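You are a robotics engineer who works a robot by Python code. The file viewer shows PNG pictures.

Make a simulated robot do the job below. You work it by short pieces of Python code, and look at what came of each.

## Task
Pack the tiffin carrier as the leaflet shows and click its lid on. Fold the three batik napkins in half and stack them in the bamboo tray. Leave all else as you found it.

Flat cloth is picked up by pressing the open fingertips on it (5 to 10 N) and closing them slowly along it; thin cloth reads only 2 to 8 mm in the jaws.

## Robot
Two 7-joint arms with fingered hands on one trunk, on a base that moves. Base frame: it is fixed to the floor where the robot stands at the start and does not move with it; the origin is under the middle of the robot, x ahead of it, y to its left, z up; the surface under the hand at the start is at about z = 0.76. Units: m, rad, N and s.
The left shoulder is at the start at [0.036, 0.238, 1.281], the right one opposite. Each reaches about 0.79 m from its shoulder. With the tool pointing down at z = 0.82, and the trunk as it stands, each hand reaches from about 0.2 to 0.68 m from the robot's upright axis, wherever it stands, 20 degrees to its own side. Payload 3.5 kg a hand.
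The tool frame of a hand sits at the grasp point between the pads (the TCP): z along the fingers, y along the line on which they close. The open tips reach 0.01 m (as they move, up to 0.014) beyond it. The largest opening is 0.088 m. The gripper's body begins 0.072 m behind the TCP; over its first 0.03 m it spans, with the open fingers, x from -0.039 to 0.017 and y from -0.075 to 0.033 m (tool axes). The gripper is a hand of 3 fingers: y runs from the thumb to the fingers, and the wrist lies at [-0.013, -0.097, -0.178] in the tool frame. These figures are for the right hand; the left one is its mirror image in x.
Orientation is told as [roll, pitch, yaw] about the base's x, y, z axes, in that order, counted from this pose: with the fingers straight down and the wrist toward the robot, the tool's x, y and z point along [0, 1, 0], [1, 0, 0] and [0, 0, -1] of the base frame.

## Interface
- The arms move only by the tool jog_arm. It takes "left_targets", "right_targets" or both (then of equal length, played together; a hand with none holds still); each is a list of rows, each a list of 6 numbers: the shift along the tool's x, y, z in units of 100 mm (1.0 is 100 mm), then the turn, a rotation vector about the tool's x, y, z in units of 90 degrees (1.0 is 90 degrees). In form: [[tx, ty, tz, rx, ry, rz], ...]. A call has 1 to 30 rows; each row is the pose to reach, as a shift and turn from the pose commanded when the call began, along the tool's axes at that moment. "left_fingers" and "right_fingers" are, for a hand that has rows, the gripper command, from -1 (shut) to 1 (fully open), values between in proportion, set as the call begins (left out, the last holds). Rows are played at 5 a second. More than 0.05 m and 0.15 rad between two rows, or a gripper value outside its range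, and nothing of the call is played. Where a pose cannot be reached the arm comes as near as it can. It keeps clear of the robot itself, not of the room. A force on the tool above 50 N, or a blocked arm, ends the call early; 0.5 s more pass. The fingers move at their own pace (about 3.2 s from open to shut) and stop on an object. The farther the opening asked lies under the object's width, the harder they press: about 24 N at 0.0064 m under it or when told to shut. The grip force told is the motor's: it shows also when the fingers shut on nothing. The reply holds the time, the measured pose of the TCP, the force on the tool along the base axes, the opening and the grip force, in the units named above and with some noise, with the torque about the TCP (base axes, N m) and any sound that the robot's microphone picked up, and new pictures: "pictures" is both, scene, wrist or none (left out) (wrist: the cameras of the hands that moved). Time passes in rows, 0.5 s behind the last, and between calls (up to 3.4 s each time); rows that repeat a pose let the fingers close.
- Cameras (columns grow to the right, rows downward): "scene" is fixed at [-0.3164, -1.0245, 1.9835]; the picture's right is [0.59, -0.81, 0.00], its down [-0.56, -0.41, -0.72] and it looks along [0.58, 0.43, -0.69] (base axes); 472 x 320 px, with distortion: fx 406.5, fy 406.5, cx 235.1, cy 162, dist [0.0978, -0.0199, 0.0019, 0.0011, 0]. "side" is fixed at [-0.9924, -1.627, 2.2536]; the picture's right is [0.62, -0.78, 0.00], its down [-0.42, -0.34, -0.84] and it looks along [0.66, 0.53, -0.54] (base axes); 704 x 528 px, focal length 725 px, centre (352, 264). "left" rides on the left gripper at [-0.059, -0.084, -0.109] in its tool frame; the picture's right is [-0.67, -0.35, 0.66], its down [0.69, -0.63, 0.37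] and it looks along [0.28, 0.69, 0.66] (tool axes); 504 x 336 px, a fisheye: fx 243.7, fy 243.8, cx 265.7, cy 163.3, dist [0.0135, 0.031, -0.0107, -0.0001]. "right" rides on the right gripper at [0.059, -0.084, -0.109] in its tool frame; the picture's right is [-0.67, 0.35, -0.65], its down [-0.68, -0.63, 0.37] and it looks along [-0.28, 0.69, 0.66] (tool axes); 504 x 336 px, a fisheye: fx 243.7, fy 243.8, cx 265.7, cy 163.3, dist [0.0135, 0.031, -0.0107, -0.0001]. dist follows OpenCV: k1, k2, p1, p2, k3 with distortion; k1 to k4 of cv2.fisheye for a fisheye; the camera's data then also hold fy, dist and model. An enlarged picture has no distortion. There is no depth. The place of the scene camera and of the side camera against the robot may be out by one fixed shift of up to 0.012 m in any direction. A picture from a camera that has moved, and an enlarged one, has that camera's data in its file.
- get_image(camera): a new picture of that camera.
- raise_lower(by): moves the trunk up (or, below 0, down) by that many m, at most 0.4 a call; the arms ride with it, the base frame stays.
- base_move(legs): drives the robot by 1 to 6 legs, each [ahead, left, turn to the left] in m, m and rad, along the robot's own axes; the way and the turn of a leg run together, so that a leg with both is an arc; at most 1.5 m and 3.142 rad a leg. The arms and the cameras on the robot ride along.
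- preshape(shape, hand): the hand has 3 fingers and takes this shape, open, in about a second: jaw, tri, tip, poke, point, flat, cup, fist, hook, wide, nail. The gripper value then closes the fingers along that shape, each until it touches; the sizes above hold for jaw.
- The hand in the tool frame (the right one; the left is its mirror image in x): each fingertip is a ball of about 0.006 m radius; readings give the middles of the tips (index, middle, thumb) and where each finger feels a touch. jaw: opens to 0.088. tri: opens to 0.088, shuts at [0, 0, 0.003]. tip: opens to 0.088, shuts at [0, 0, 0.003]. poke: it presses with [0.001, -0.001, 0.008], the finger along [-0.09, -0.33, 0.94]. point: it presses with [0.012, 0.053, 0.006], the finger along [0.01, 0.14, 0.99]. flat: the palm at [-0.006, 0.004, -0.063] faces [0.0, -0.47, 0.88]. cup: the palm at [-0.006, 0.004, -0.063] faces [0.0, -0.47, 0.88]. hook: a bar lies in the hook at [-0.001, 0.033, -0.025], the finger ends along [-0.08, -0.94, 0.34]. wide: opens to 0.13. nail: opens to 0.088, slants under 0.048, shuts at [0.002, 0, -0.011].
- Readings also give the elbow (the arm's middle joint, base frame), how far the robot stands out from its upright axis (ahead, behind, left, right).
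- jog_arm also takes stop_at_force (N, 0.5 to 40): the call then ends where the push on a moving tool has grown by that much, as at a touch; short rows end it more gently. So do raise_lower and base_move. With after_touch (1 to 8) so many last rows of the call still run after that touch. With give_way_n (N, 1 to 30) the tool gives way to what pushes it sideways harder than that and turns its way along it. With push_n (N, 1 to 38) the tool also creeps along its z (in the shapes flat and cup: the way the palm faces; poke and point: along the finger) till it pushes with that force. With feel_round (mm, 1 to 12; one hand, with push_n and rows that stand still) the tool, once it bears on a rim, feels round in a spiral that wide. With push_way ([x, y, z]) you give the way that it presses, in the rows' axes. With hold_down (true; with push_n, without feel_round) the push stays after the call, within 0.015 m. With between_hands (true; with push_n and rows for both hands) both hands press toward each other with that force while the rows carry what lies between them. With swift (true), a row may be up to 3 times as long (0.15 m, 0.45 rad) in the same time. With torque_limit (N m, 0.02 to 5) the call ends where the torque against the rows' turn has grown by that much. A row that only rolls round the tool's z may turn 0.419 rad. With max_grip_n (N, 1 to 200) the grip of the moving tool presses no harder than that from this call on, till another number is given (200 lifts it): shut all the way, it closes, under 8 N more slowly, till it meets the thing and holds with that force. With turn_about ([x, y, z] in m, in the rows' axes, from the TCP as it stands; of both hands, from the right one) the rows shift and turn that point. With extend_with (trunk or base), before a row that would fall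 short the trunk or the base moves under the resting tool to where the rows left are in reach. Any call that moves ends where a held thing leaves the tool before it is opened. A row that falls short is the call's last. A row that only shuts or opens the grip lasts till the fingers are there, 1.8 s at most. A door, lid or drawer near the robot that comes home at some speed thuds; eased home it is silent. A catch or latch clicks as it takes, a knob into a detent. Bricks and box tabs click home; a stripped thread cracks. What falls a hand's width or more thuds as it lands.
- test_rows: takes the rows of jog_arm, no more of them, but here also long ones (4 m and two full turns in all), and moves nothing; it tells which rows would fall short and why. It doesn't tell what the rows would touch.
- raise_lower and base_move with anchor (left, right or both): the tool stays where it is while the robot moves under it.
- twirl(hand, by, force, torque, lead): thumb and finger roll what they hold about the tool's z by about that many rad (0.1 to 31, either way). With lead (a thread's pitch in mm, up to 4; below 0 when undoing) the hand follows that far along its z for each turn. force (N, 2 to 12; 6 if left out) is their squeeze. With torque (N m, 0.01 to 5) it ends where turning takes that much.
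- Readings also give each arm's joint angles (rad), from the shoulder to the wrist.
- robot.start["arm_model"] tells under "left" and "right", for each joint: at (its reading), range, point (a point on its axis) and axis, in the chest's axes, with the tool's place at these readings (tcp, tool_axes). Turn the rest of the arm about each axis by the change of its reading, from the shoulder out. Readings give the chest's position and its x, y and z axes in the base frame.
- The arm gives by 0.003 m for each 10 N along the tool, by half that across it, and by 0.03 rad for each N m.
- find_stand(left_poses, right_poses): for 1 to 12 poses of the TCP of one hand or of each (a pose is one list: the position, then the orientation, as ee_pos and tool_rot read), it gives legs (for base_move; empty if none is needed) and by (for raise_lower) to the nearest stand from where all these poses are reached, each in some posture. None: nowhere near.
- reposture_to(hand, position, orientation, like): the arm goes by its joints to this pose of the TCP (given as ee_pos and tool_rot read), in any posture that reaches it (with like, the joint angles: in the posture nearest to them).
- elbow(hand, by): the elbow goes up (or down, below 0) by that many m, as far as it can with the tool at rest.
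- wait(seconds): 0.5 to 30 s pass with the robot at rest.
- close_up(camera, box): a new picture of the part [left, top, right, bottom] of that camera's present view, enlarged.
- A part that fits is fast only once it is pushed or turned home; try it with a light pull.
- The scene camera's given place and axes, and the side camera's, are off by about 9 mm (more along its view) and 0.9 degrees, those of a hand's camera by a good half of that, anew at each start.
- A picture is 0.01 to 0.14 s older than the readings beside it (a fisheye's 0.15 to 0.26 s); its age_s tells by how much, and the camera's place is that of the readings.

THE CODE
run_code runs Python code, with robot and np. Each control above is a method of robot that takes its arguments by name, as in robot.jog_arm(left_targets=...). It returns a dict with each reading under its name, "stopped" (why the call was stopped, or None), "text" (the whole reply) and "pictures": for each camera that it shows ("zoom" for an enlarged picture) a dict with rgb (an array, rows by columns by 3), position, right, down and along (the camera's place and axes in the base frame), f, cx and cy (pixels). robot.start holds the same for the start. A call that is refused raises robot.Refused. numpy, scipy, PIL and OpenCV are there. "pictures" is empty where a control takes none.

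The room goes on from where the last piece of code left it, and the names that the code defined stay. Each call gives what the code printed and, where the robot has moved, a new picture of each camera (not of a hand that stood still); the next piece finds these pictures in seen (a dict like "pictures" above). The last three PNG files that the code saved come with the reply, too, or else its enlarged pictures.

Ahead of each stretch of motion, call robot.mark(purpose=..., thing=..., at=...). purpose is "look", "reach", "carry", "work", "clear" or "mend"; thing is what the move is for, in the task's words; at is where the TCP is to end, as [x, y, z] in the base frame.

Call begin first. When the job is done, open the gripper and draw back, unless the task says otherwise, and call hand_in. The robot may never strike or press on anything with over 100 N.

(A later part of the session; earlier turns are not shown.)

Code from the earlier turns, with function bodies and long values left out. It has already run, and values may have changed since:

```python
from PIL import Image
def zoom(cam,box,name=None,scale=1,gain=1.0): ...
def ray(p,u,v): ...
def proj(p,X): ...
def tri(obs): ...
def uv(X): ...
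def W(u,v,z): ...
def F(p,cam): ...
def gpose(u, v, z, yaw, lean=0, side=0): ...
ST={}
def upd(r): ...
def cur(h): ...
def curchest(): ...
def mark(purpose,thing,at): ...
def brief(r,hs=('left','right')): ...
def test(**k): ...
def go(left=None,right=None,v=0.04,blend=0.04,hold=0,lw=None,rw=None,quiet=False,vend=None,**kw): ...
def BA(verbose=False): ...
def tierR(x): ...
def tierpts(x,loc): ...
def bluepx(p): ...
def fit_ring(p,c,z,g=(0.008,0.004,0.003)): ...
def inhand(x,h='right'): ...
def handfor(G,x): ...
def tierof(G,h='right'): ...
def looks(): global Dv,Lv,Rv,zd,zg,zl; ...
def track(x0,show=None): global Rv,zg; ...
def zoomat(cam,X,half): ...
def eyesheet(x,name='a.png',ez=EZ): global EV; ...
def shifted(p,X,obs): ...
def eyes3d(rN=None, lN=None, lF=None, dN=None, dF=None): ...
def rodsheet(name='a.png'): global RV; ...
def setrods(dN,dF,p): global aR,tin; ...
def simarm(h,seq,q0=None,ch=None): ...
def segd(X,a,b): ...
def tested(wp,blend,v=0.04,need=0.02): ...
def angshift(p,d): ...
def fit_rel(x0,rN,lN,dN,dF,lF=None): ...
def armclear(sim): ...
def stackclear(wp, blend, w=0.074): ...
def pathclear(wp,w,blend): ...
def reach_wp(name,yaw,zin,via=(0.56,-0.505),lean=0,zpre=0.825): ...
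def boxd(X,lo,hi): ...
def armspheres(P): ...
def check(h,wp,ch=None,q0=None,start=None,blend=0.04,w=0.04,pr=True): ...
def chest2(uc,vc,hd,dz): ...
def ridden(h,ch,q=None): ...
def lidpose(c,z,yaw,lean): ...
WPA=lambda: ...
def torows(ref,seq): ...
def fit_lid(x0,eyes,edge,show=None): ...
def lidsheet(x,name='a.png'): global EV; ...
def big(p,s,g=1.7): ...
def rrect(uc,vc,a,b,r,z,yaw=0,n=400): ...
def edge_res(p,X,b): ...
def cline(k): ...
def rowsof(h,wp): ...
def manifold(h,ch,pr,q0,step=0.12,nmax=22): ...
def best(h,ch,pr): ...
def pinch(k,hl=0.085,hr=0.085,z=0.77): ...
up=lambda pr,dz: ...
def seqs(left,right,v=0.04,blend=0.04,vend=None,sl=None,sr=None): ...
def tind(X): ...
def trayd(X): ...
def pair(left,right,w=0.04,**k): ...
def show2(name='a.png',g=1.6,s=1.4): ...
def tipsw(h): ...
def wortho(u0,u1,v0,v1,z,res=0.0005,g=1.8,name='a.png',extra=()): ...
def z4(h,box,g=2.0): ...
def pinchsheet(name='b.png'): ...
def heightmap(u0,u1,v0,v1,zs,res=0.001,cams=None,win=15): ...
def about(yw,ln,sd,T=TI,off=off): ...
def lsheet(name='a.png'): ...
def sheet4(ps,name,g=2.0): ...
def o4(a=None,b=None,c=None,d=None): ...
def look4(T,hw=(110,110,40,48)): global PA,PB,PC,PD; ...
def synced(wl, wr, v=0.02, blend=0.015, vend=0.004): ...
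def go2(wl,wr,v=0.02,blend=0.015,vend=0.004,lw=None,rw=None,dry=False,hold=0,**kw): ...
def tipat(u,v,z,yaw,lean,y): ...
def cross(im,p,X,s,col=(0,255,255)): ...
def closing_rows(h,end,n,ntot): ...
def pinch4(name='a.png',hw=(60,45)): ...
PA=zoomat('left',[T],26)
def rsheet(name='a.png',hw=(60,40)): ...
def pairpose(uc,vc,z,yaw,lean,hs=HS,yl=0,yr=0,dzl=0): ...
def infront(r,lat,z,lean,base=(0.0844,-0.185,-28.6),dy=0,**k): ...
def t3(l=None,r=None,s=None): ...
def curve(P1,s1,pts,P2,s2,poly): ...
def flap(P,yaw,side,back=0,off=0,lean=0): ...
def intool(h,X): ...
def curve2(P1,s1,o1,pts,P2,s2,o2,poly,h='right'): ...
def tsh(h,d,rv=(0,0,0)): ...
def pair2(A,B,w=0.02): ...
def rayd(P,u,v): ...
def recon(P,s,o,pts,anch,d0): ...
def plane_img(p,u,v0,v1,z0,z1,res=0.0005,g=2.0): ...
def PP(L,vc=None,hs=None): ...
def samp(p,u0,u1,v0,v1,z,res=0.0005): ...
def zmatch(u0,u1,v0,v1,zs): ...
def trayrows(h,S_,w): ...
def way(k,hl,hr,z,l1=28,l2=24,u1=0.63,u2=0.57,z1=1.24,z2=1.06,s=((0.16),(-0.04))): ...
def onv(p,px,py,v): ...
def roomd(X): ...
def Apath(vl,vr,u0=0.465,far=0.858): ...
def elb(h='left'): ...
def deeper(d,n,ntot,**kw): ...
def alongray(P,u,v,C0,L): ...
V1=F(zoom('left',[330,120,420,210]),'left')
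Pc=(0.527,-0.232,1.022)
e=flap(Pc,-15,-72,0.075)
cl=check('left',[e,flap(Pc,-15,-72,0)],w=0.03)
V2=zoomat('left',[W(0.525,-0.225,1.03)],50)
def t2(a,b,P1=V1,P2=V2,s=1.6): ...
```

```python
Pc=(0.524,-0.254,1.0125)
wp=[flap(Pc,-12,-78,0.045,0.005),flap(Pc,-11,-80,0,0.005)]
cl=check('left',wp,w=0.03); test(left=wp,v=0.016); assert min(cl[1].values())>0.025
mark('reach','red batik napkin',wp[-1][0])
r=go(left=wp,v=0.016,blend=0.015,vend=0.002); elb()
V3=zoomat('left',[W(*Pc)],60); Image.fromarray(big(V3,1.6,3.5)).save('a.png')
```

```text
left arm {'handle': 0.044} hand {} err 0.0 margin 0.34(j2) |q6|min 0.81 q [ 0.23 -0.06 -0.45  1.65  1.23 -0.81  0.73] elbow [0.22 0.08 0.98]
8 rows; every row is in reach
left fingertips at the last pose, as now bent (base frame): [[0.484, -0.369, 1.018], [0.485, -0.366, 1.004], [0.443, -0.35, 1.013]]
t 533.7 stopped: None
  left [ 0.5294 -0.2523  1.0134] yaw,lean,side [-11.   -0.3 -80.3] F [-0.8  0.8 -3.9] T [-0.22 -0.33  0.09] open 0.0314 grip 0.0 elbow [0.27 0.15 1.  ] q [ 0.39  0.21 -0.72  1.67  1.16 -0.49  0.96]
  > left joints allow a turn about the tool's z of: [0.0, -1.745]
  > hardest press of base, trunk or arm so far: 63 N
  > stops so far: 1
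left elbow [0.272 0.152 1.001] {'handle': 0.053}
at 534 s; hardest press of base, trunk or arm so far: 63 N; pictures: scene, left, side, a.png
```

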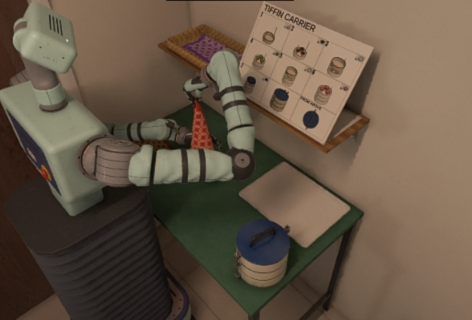

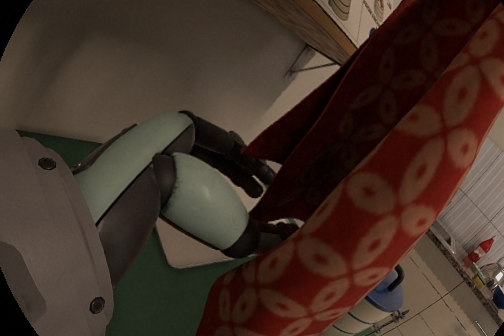

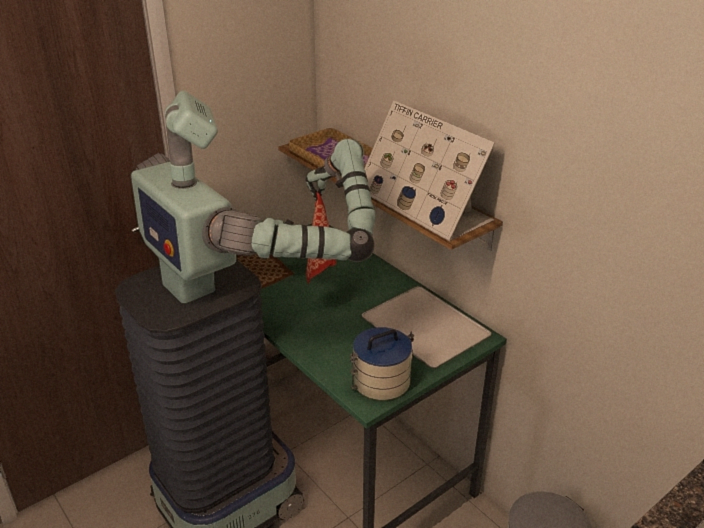

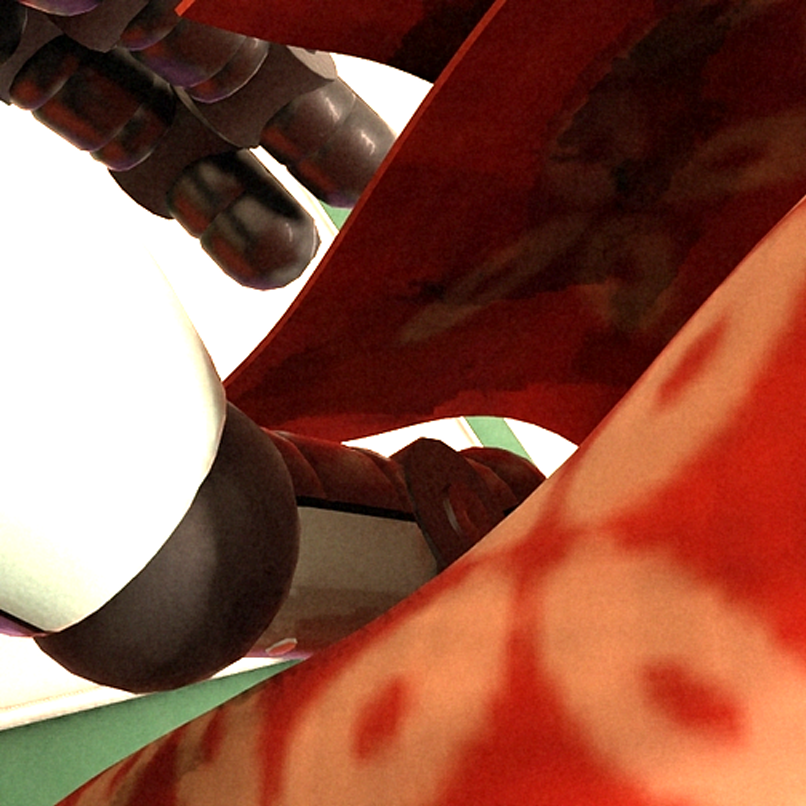

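```python
print('petal end',t2((415,388),(400,340),V2,V3))
print('junction',t2((545,275),(605,205),V2,V3))
print('NR tip',t2((329,275),(178,13),V2,V3))
print('FL bottom edge'); curve2(V3,1.6,(0,0),[(280,431),(350,436),(420,422),(490,415),(540,428)],V2,1.6,(0,0),[(239,513),(300,478),(370,440),(430,408),(480,401),(540,420),(580,480)],'left')
print('free edge'); curve2(V3,1.6,(0,0),[(235,378),(300,290),(370,185),(440,80)],V2,1.6,(0,0),[(239,513),(310,450),(380,385),(440,305),(520,228),(620,143)],'left')
```

```text
petal end (array([ 0.5246, -0.2498,  1.0173]), [0.0002, 0.0002], array([-0.0036, -0.0052, -0.0022]))
junction (array([ 0.5247, -0.2629,  1.036 ]), [0.0005, 0.0005], array([-0.0241, -0.0027,  0.0073]))
NR tip (array([ 0.5294, -0.2053,  1.0457]), [0.0001, 0.0001], array([-0.024 , -0.0092, -0.051 ]))
FL bottom edge
(280, 431) [329. 462.] [ 0.5253 -0.2447  1.0034] [0.0, 0.0] [ 0.011  -0.0055 -0.005 ]
(350, 436) [361. 445.] [ 0.5266 -0.2587  0.9997] [0.0, 0.0] [ 0.0124 -0.0015  0.0091]
(420, 422) [404. 422.] [ 0.5264 -0.2684  1.0013] [0.0, 0.0] [0.0091 0.0001 0.0182]
(490, 415) [452. 405.] [ 0.5248 -0.2772  1.0038] [0.0, 0.0] [0.0052 0.0003 0.0266]
(540, 428) [485. 402.] [ 0.5235 -0.287   1.0024] [0.0, 0.0] [0.0049 0.0008 0.0366]
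free edge
(235, 378) [314. 447.] [ 0.5254 -0.2328  1.0115] [0.0001, 0.0001] [ 0.005  -0.0077 -0.0178]
(300, 290) [371. 393.] [ 0.5239 -0.2298  1.0247] [0.0, 0.0] [-0.0075 -0.0098 -0.0227]
(370, 185) [423. 328.] [ 0.5242 -0.2286  1.0365] [0.0001, 0.0001] [-0.019  -0.0098 -0.0259]
(440, 80) [479. 267.] [ 0.5235 -0.226   1.0481] [0.0001, 0.0001] [-0.03   -0.0111 -0.0302]
at 534 s; hardest press of base, trunk or arm so far: 63 N; pictures: none, as the robot has not moved
```

```python
e=tsh('left',[-0.005,-0.003,-0.003])
mark('work','red batik napkin',e[0])
r=upd(robot.jog_arm(left_targets=torows(cur('left'),closing_rows('left',e,2,7)),left_fingers=-1,max_grip_n=12)); brief(r); elb()
V4=zoomat('left',[e[0]],70); Image.fromarray(big(V4,1.6,3.5)).save('a.png'); print(ST['left_fingertips'])
```

```text
t 535.7 stopped: None
  left [ 0.5266 -0.2492  1.0189] yaw,lean,side [-11.   -0.3 -80.3] F [-0.5  1.6 -2.4] T [-0.12 -0.32  0.05] open 0.0 grip 12.2 elbow [0.27 0.15 1.  ] q [ 0.38  0.21 -0.7   1.7   1.14 -0.52  1.  ]
  right [ 0.5006 -0.2205  1.22  ] yaw,lean,side [123.9   4.2 -12. ] F [ 1.1  0.5 -0.9] T [-0.17  0.2   0.01] open 0.0 grip 12.2 elbow [ 0.41 -0.53  1.24] q [ 1.14  0.85 -0.51  1.86  2.64 -1.93 -0.33]
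  > left_mean force: [-0.26, 1.76, -2.49]
  > right_mean force: [1.29, 0.39, -0.87]
  > left joints allow a turn about the tool's z of: [0.0, -1.745]
  > hardest press of base, trunk or arm so far: 63 N
  > stops so far: 1
left elbow [0.269 0.153 0.999] {'handle': 0.051}
[[-0.0049, 0.001, 0.0031], [0.0088, 0.0025, 0.0043], [0.0003, -0.0074, 0.004]]
at 536 s; hardest press of base, trunk or arm so far: 63 N; pictures: scene, left, side, a.png
```

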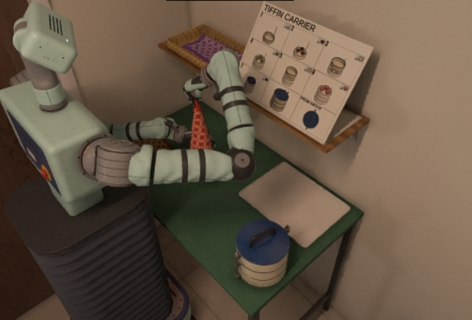

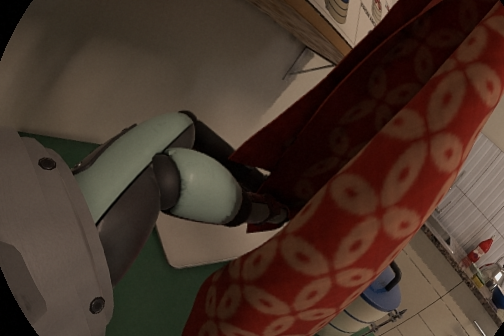

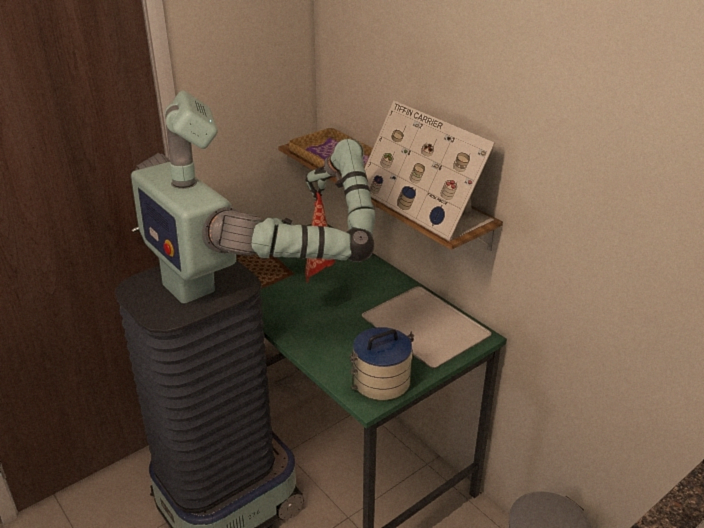

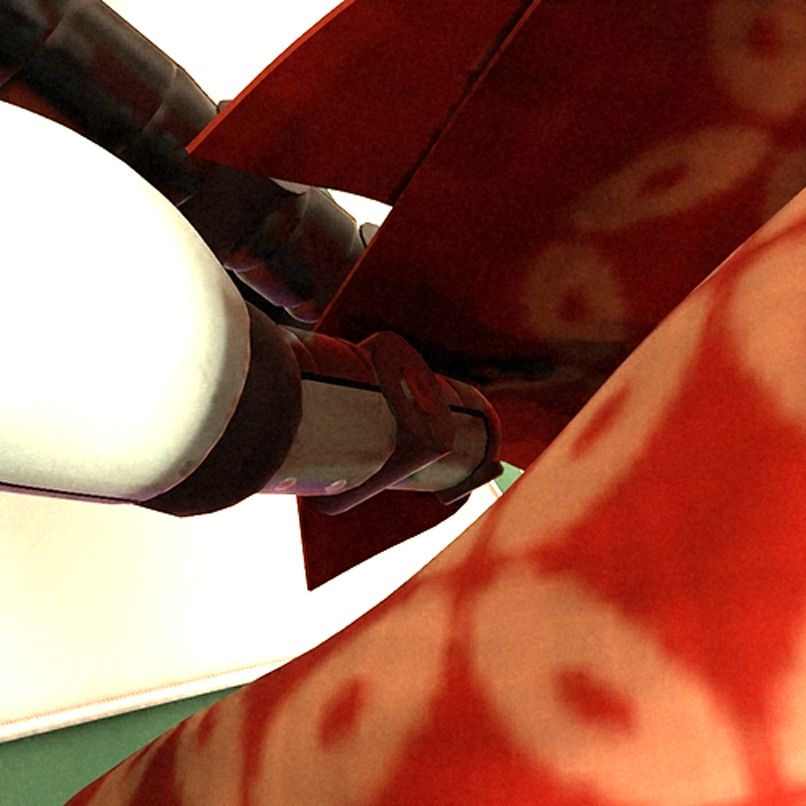

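```python
wl=[gpose(0.537,-0.185,1.042,-9,2,-73),gpose(0.553,-0.10,1.11,-6,10,-54),gpose(0.575,-0.03,1.21,-3,22,-27),gpose(0.60,0.015,1.31,0,34,0)]
wr=[gpose(0.508,-0.222,1.222,102,6,-11),gpose(0.53,-0.22,1.245,64,13,-8),gpose(0.563,-0.20,1.28,28,24,-4),gpose(0.60,-0.175,1.31,0,34,0)]
A,B=go2(wl,wr,v=0.031,vend=0.004,dry=True); pair2(A,B,0.0); print(np.round([np.linalg.norm(a[0]-b[0]) for a,b in zip(A,B)],3))
cl=check('left',wl,w=0); cr=check('right',wr,w=0)
```

```text
27 rows; span 0.178 0.203
every row is in reach
hand gap [0.127 0.129 0.133 0.139 0.145 0.148 0.151 0.154 0.154 0.154 0.155 0.155 0.152 0.151 0.151 0.152 0.154 0.145 0.122 0.1   0.081 0.066 0.054 0.044 0.038 0.034 0.032]
[0.203 0.199 0.193 0.189 0.186 0.182 0.18  0.178 0.178 0.179 0.18  0.181 0.179 0.178 0.179 0.18  0.182 0.184 0.183 0.183 0.184 0.185 0.186 0.188 0.189 0.19  0.19 ]
left arm {'lwall': -0.017, 'handle': -0.01, 'frame': -0.041} hand {} err 0.0001 margin 0.18(j4) |q6|min 0.54 q [ 1.22  0.86 -0.55  2.28  1.34 -2.28  1.93] elbow [0.42 0.27 1.26]
right arm {} hand {} err 0.0 margin 0.24(j4) |q6|min 1.48 q [ 1.56  0.77 -0.94  2.15  1.38 -2.26  2.22] elbow [ 0.44 -0.47  1.33]
at 537 s; hardest press of base, trunk or arm so far: 63 N; pictures: scene, side
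```

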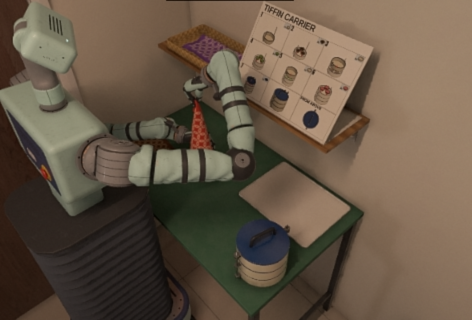

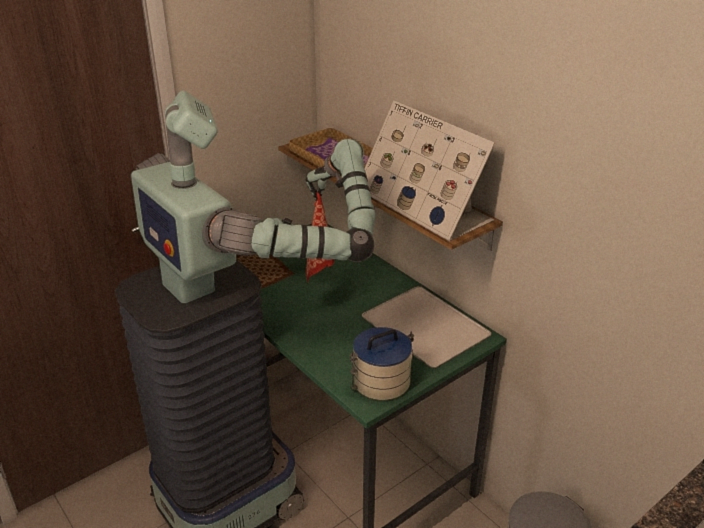

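```python
for dv,du,zz in [(0,0,0),(0,0.02,0),(0.03,0.02,-0.03)]:
    wl=[gpose(0.54+du*.3,-0.225+dv*.3,1.05,-9,3,-70),gpose(0.555+du*.6,-0.205+dv*.6,1.11+zz*.3,-6,10,-48),gpose(0.57+du*.8,-0.20+dv*.8,1.19+zz*.6,-3,20,-23),gpose(0.585+du,-0.205+dv,1.26+zz,0,30,0)]
    wr=[gpose(0.51+du*.3,-0.27+dv*.3,1.225,102,6,-11),gpose(0.525+du*.6,-0.33+dv*.6,1.235+zz*.3,64,13,-8),gpose(0.553+du*.8,-0.372+dv*.8,1.25+zz*.6,28,22,-4),gpose(0.585+du,-0.395+dv,1.26+zz,0,30,0)]
    A,B=go2(wl,wr,v=0.031,vend=0.004,dry=True)
    cl=check('left',wl,w=0); cr=check('right',wr,w=0)
```

```text
26 rows; span 0.175 0.203
every row is in reach
left arm {'handle': 0.053} hand {} err 0.0 margin 0.26(j2) |q6|min 0.55 q [ 1.16 -0.14 -0.58  1.82  0.67 -2.53  1.75] elbow [0.41 0.   1.15]
right arm {} hand {} err 0.0001 margin 0.16(j4) |q6|min 1.28 q [ 0.73  1.35 -0.25  2.36  1.24 -1.61  1.53] elbow [ 0.27 -0.64  1.26]
26 rows; span 0.175 0.203
every row is in reach
left arm {'handle': 0.053} hand {} err 0.0 margin 0.31(j2) |q6|min 0.55 q [ 1.2  -0.09 -0.59  1.76  0.68 -2.44  1.74] elbow [0.42 0.01 1.17]
right arm {} hand {} err 0.0001 margin 0.23(j4) |q6|min 1.30 q [ 0.77  1.29 -0.29  2.28  1.21 -1.6   1.48] elbow [ 0.29 -0.63  1.25]
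26 rows; span 0.175 0.203
every row is in reach
left arm {'handle': 0.048} hand {} err 0.0 margin 0.40(j2) |q6|min 0.55 q [ 1.09  0.   -0.63  1.88  0.68 -2.41  1.73] elbow [0.42 0.05 1.14]
right arm {} hand {} err 0.0001 margin 0.18(j4) |q6|min 1.33 q [ 0.77  1.16 -0.37  2.33  1.11 -1.71  1.56] elbow [ 0.31 -0.61  1.22]
at 537 s; hardest press of base, trunk or arm so far: 63 N; pictures: scene, side
```

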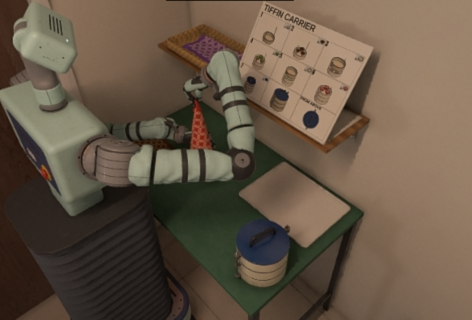

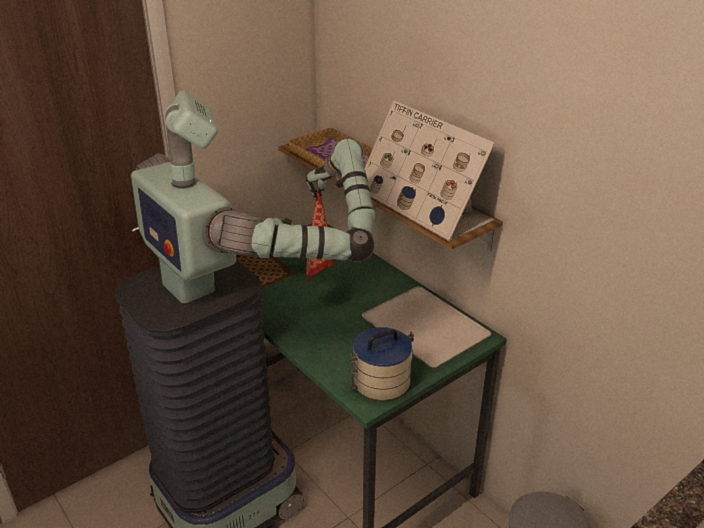

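```python
dv,du,zz=0.06,0.02,0.02
wl=[gpose(0.54+du*.3,-0.225+dv*.2,1.05,-9,3,-70),gpose(0.555+du*.6,-0.205+dv*.5,1.11+zz*.3,-6,10,-48),gpose(0.57+du*.8,-0.20+dv*.8,1.19+zz*.6,-3,20,-23),gpose(0.585+du,-0.205+dv,1.26+zz,0,32,0)]
wr=[gpose(0.51+du*.3,-0.27+dv*.2,1.225,102,6,-11),gpose(0.525+du*.6,-0.33+dv*.5,1.235+zz*.3,64,13,-8),gpose(0.553+du*.8,-0.372+dv*.8,1.25+zz*.6,28,22,-4),gpose(0.585+du,-0.393+dv,1.26+zz,0,32,0)]
A,B=go2(wl,wr,v=0.031,vend=0.004,dry=True)
cl=check('left',wl,w=0); cr=check('right',wr,w=0); assert min(cl[1].values())>0.035
mark('carry','red batik napkin',wl[-1][0])
r=go2(wl,wr,v=0.031,vend=0.004); elb()
look4(W(0.605,-0.24,1.18),(130,130,40,50))
```

```text
26 rows; span 0.175 0.203
every row is in reach
left arm {'handle': 0.045, 'frame': 0.074} hand {} err 0.0 margin 0.29(j6) |q6|min 0.55 q [ 1.21  0.12 -0.58  1.95  0.94 -2.57  1.86] elbow [0.44 0.07 1.18]
right arm {} hand {} err 0.0001 margin 0.20(j4) |q6|min 1.37 q [ 1.05  1.18 -0.52  2.31  1.23 -1.83  1.71] elbow [ 0.34 -0.6   1.27]
t 543.1 stopped: None
  left [ 0.6044 -0.1447  1.2809] yaw,lean,side [-0.2 32.3 -0.1] F [ 0.7  0.9 -0.4] T [-0.03 -0.1  -0.2 ] open 0.0 grip 11.7 elbow [0.45 0.09 1.2 ] q [ 1.26  0.22 -0.65  1.98  1.07 -2.59  2.  ]
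  right [ 0.6047 -0.3315  1.2806] yaw,lean,side [ 0.5 31.8 -0.1] F [ 0.4  0.5 -0.8] T [-0.16  0.04 -0.15] open 0.0 grip 12.5 elbow [ 0.34 -0.6   1.27] q [ 1.07  1.18 -0.53  2.32  1.25 -1.84  1.73]
  > left joints allow a turn about the tool's z of: [3.316, -0.524]
  > right joints allow a turn about the tool's z of: [0.698, -5.411]
  > hardest press of base, trunk or arm so far: 63 N
  > stops so far: 1
left elbow [0.449 0.092 1.198] {}
at 544 s; hardest press of base, trunk or arm so far: 63 N; pictures: scene, right, left, side, a.png, b.png
```

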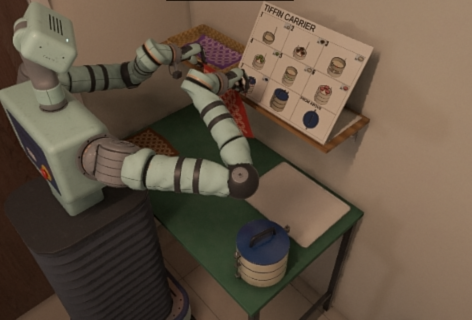

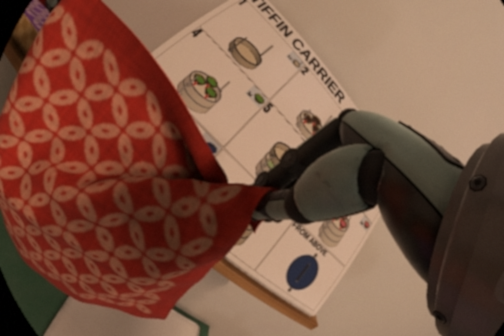

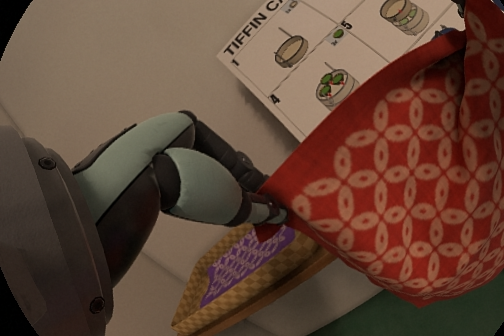

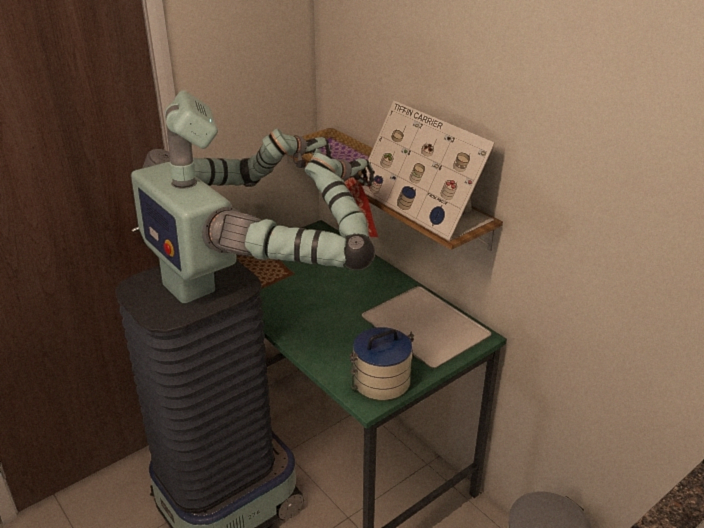

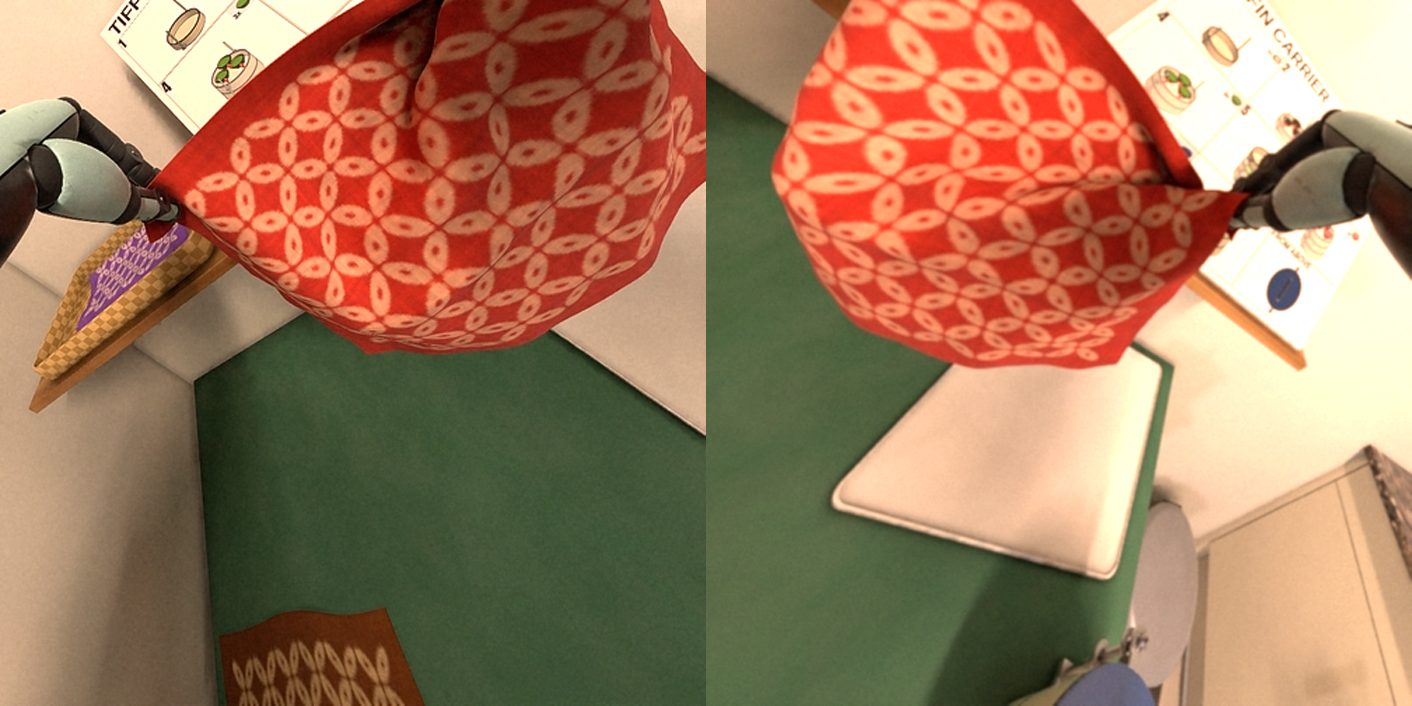

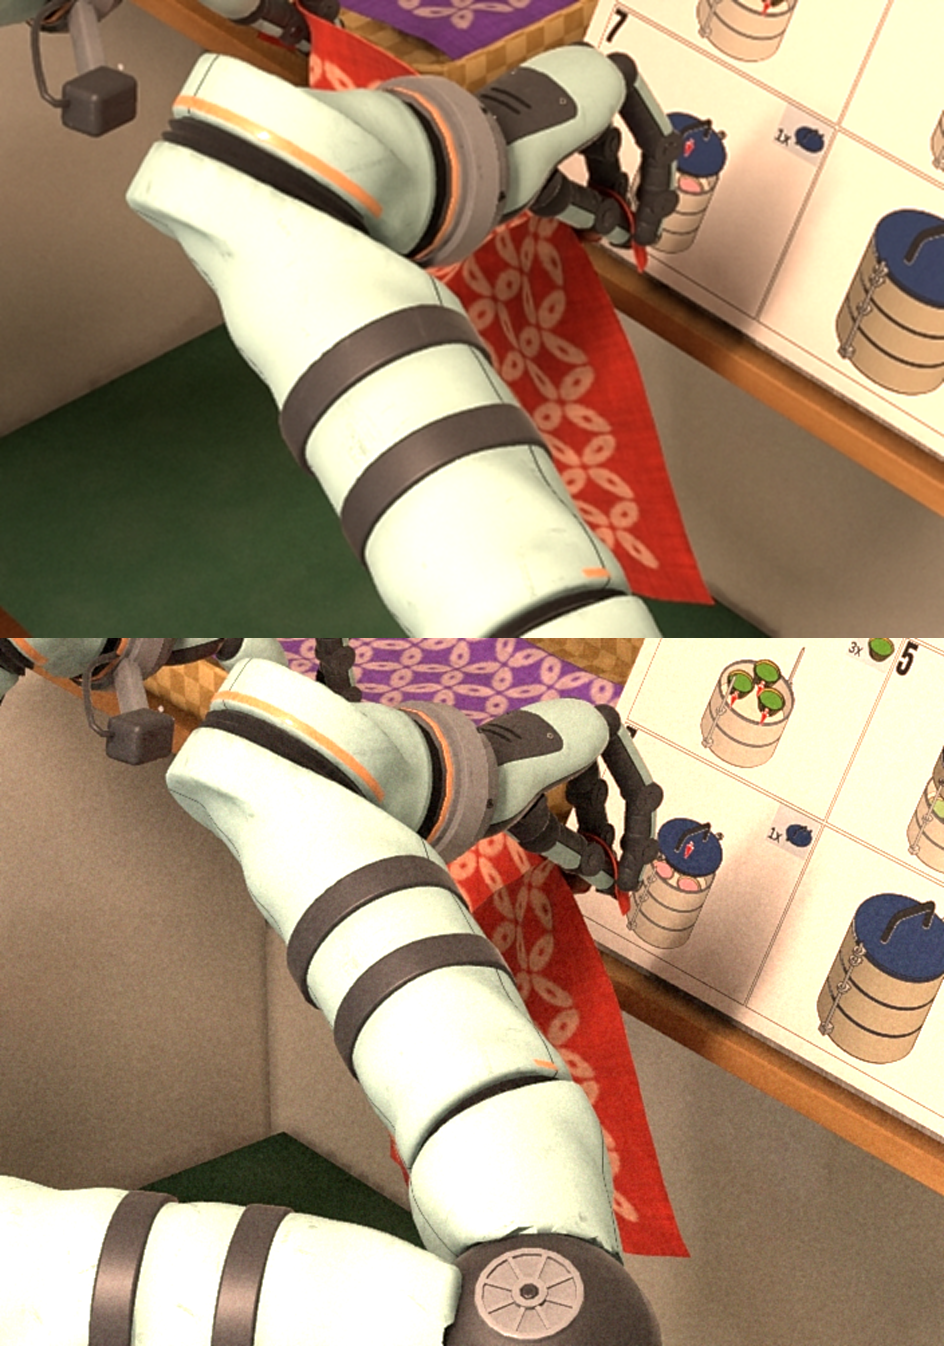

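```python
HS=0.101
def lay_paths(vc=0.057):
    return PP([(0.635,1.45,40),(0.68,1.447,40),(0.72,1.405,40),(0.84,1.335,42),(0.862,1.292,42),(0.825,1.25,34),(0.775,1.20,22)],vc=vc,hs=HS)
wl,wr=lay_paths()
Mn=manifold('left',curchest(),cur('left'),np.array(ST['left_joint angles']))
for t in Mn:
    if t[0] in (0,2,4,6,8): print(t[0],t[2].round(3),t[1].round(2)); check('left',wl,q0=t[1],w=0)
check('right',wr,w=0)
pl=F(robot.get_image(camera='left')['pictures']['left'],'left'); pr_=F(robot.get_image(camera='right')['pictures']['right'],'right')
Image.fromarray(np.hstack([plane_img(q,0.60,-0.40,-0.08,1.02,1.32,g=2.2) for q in (pl,pr_)])).save('a.png')
b=F(zoom('right',[150,130,310,290]),'right'); a=F(zoom('left',[384,0,504,120]),'left')
Image.fromarray(np.hstack([big(a,1.4,2.6),big(b,1.4,2.2)])).save('b.png')
```

```text
0 [0.449 0.092 1.2  ] [ 1.27  0.22 -0.66  1.96  1.06 -2.57  1.99]
left arm {'lwall': 0.003, 'frame': 0.009} hand {'bwall': 0.04, 'shelf': 0.026} err 0.0 margin 0.27(j6) |q6|min 1.07 q [ 0.92  0.6  -0.1   1.51  0.89 -1.57  0.77] elbow [0.4  0.24 1.15]
2 [0.439 0.072 1.177] [ 1.2   0.12 -0.58  1.96  0.93 -2.56  1.85]
left arm {'lwall': 0.033, 'frame': 0.035} hand {'bwall': 0.04, 'shelf': 0.026} err 0.0 margin 0.26(j6) |q6|min 1.09 q [ 0.92  0.53 -0.02  1.51  0.85 -1.61  0.72] elbow [0.4  0.22 1.15]
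4 [0.427 0.053 1.158] [ 1.15  0.03 -0.52  1.96  0.79 -2.52  1.71]
left arm {'lwall': 0.057, 'frame': 0.049} hand {'bwall': 0.04, 'shelf': 0.026} err 0.0 margin 0.27(j6) |q6|min 1.11 q [ 0.92  0.47  0.05  1.51  0.81 -1.64  0.67] elbow [0.41 0.21 1.14]
6 [0.414 0.033 1.144] [ 1.1  -0.05 -0.46  1.95  0.65 -2.47  1.56]
left arm {'lwall': 0.072, 'frame': 0.063} hand {'bwall': 0.04, 'shelf': 0.026} err 0.0 margin 0.28(j6) |q6|min 1.12 q [ 0.93  0.41  0.11  1.51  0.77 -1.66  0.62] elbow [0.41 0.2  1.13]
8 [0.4   0.014 1.133] [ 1.06 -0.14 -0.41  1.95  0.51 -2.4   1.41]
left arm {'frame': 0.077} hand {'bwall': 0.04, 'shelf': 0.026} err 0.0 margin 0.27(j2) |q6|min 1.13 q [ 0.93  0.35  0.18  1.51  0.72 -1.68  0.56] elbow [0.41 0.18 1.13]
right arm {'board': 0.057} hand {'bwall': 0.04, 'shelf': 0.026} err 0.0012 margin 0.16(j4) |q6|min 0.82 q [ 1.61  0.17 -1.06  0.94  0.92 -1.45  1.57] elbow [ 0.45 -0.29  1.29]
at 544 s; hardest press of base, trunk or arm so far: 63 N; pictures: a.png, b.png
```

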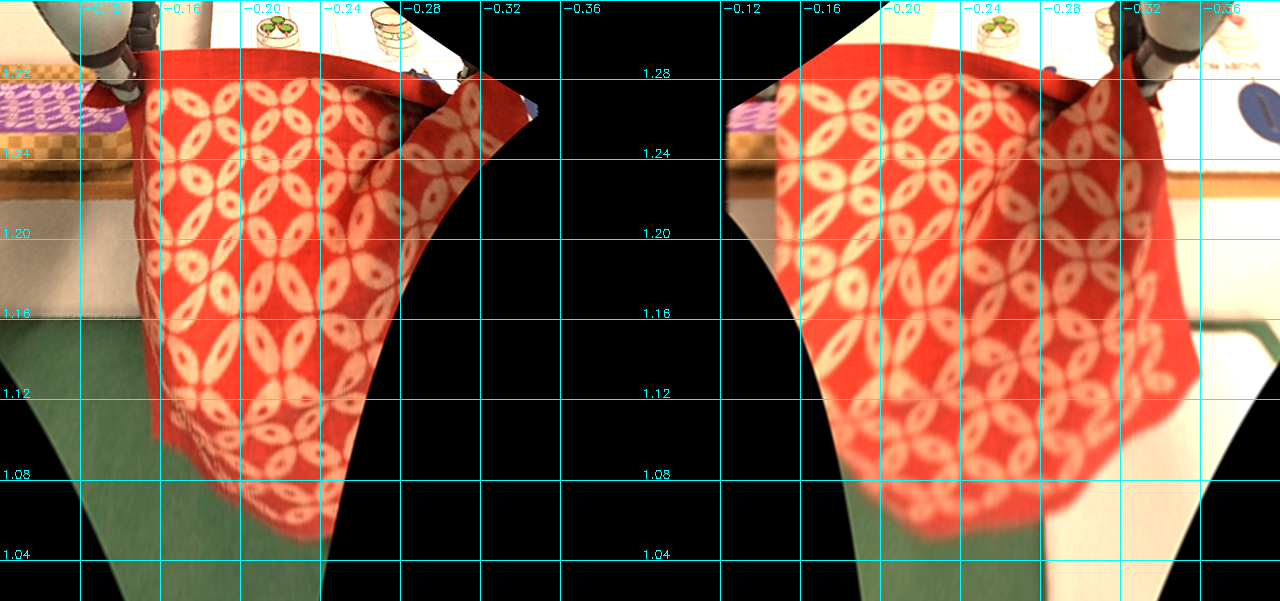

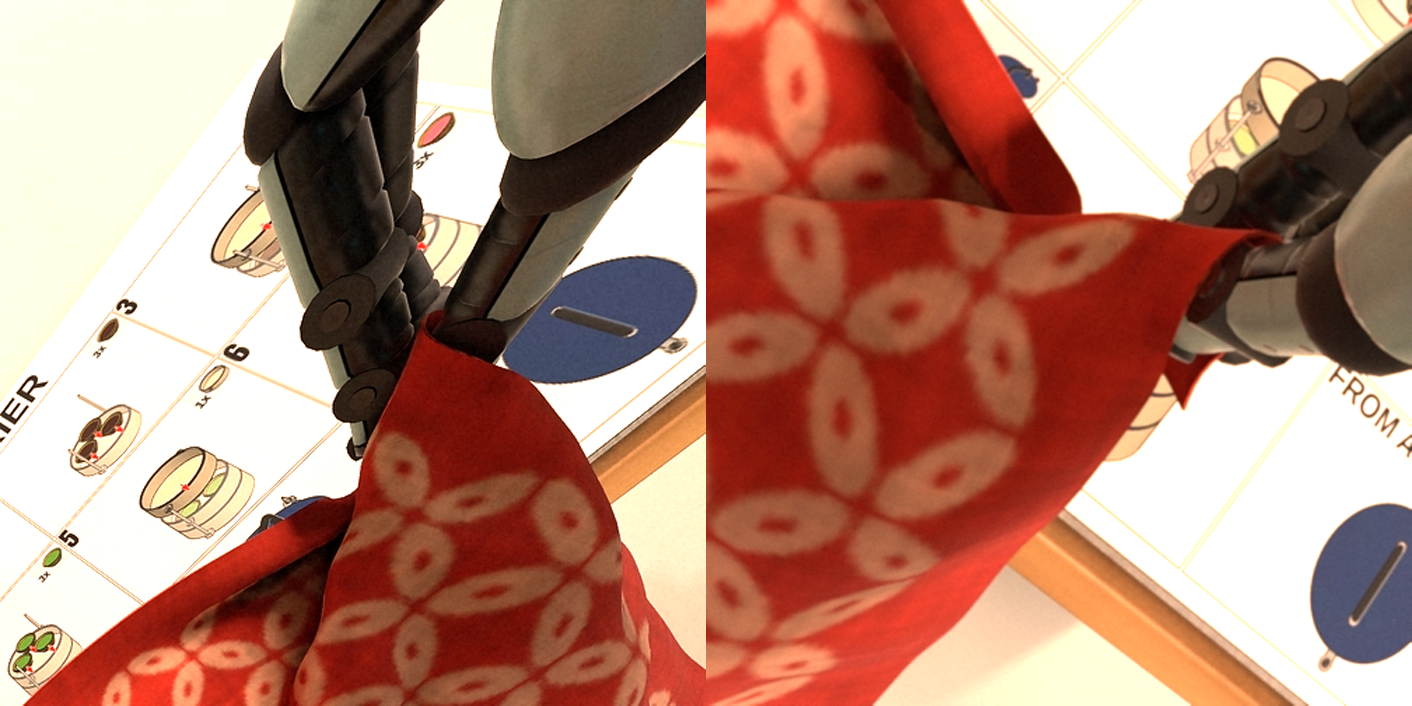

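```python
wl=[gpose(0.615,-0.03,1.37,0,38,0)]; wr=[gpose(0.615,-0.233,1.365,0,36,28)]
A,B=go2(wl,wr,v=0.022,vend=0.003,dry=True); pair2(A,B,0.0)
cl=check('left',wl,w=0); cr=check('right',wr,w=0); assert min(cl[1].values())>0.035 and min(cr[2].values())>0.02
mark('carry','red batik napkin',wl[-1][0])
r=go2(wl,wr,v=0.022,vend=0.003); elb()
pl=F(robot.get_image(camera='left')['pictures']['left'],'left'); pr_=F(robot.get_image(camera='right')['pictures']['right'],'right')
look4(W(0.615,-0.13,1.26),(130,130,40,50))
Image.fromarray(np.hstack([plane_img(q,0.615,-0.29,0.03,1.11,1.41,g=2.2) for q in (pl,pr_)])).save('c.png')
```

```text
11 rows; span 0.188 0.203
every row is in reach
hand gap [0.034 0.044 0.055 0.067 0.077 0.086 0.094 0.1   0.104 0.107 0.108]
left arm {} hand {} err 0.0001 margin 0.27(j6) |q6|min 2.54 q [ 1.28  0.47 -0.38  2.11  1.22 -2.54  1.78] elbow [0.45 0.17 1.23]
right arm {} hand {} err 0.0001 margin 0.21(j4) |q6|min 1.53 q [ 1.16  0.97 -0.41  2.17  1.22 -1.53  1.68] elbow [ 0.39 -0.55  1.26]
t 546.3 stopped: None
  left [ 0.6149 -0.0299  1.37  ] yaw,lean,side [-0.1 37.9  0.3] F [-0.5 -0.9 -0.9] T [ 0.09 -0.2  -0.01] open 0.0 grip 11.6 elbow [0.45 0.17 1.23] q [ 1.28  0.46 -0.36  2.11  1.24 -2.57  1.78]
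  right [ 0.615  -0.2323  1.3648] yaw,lean,side [-0.3 36.2 28. ] F [ 0.5  0.9 -1.2] T [-0.08 -0.24 -0.28] open 0.0 grip 11.9 elbow [ 0.39 -0.55  1.26] q [ 1.16  0.96 -0.4   2.17  1.22 -1.56  1.69]
  > left joints allow a turn about the tool's z of: [2.793, -0.175]
  > right joints allow a turn about the tool's z of: [0.873, -2.793]
  > hardest press of base, trunk or arm so far: 63 N
  > stops so far: 1
left elbow [0.453 0.168 1.232] {}
at 547 s; hardest press of base, trunk or arm so far: 63 N; pictures: scene, right, left, side, a.png, b.png, c.png
```

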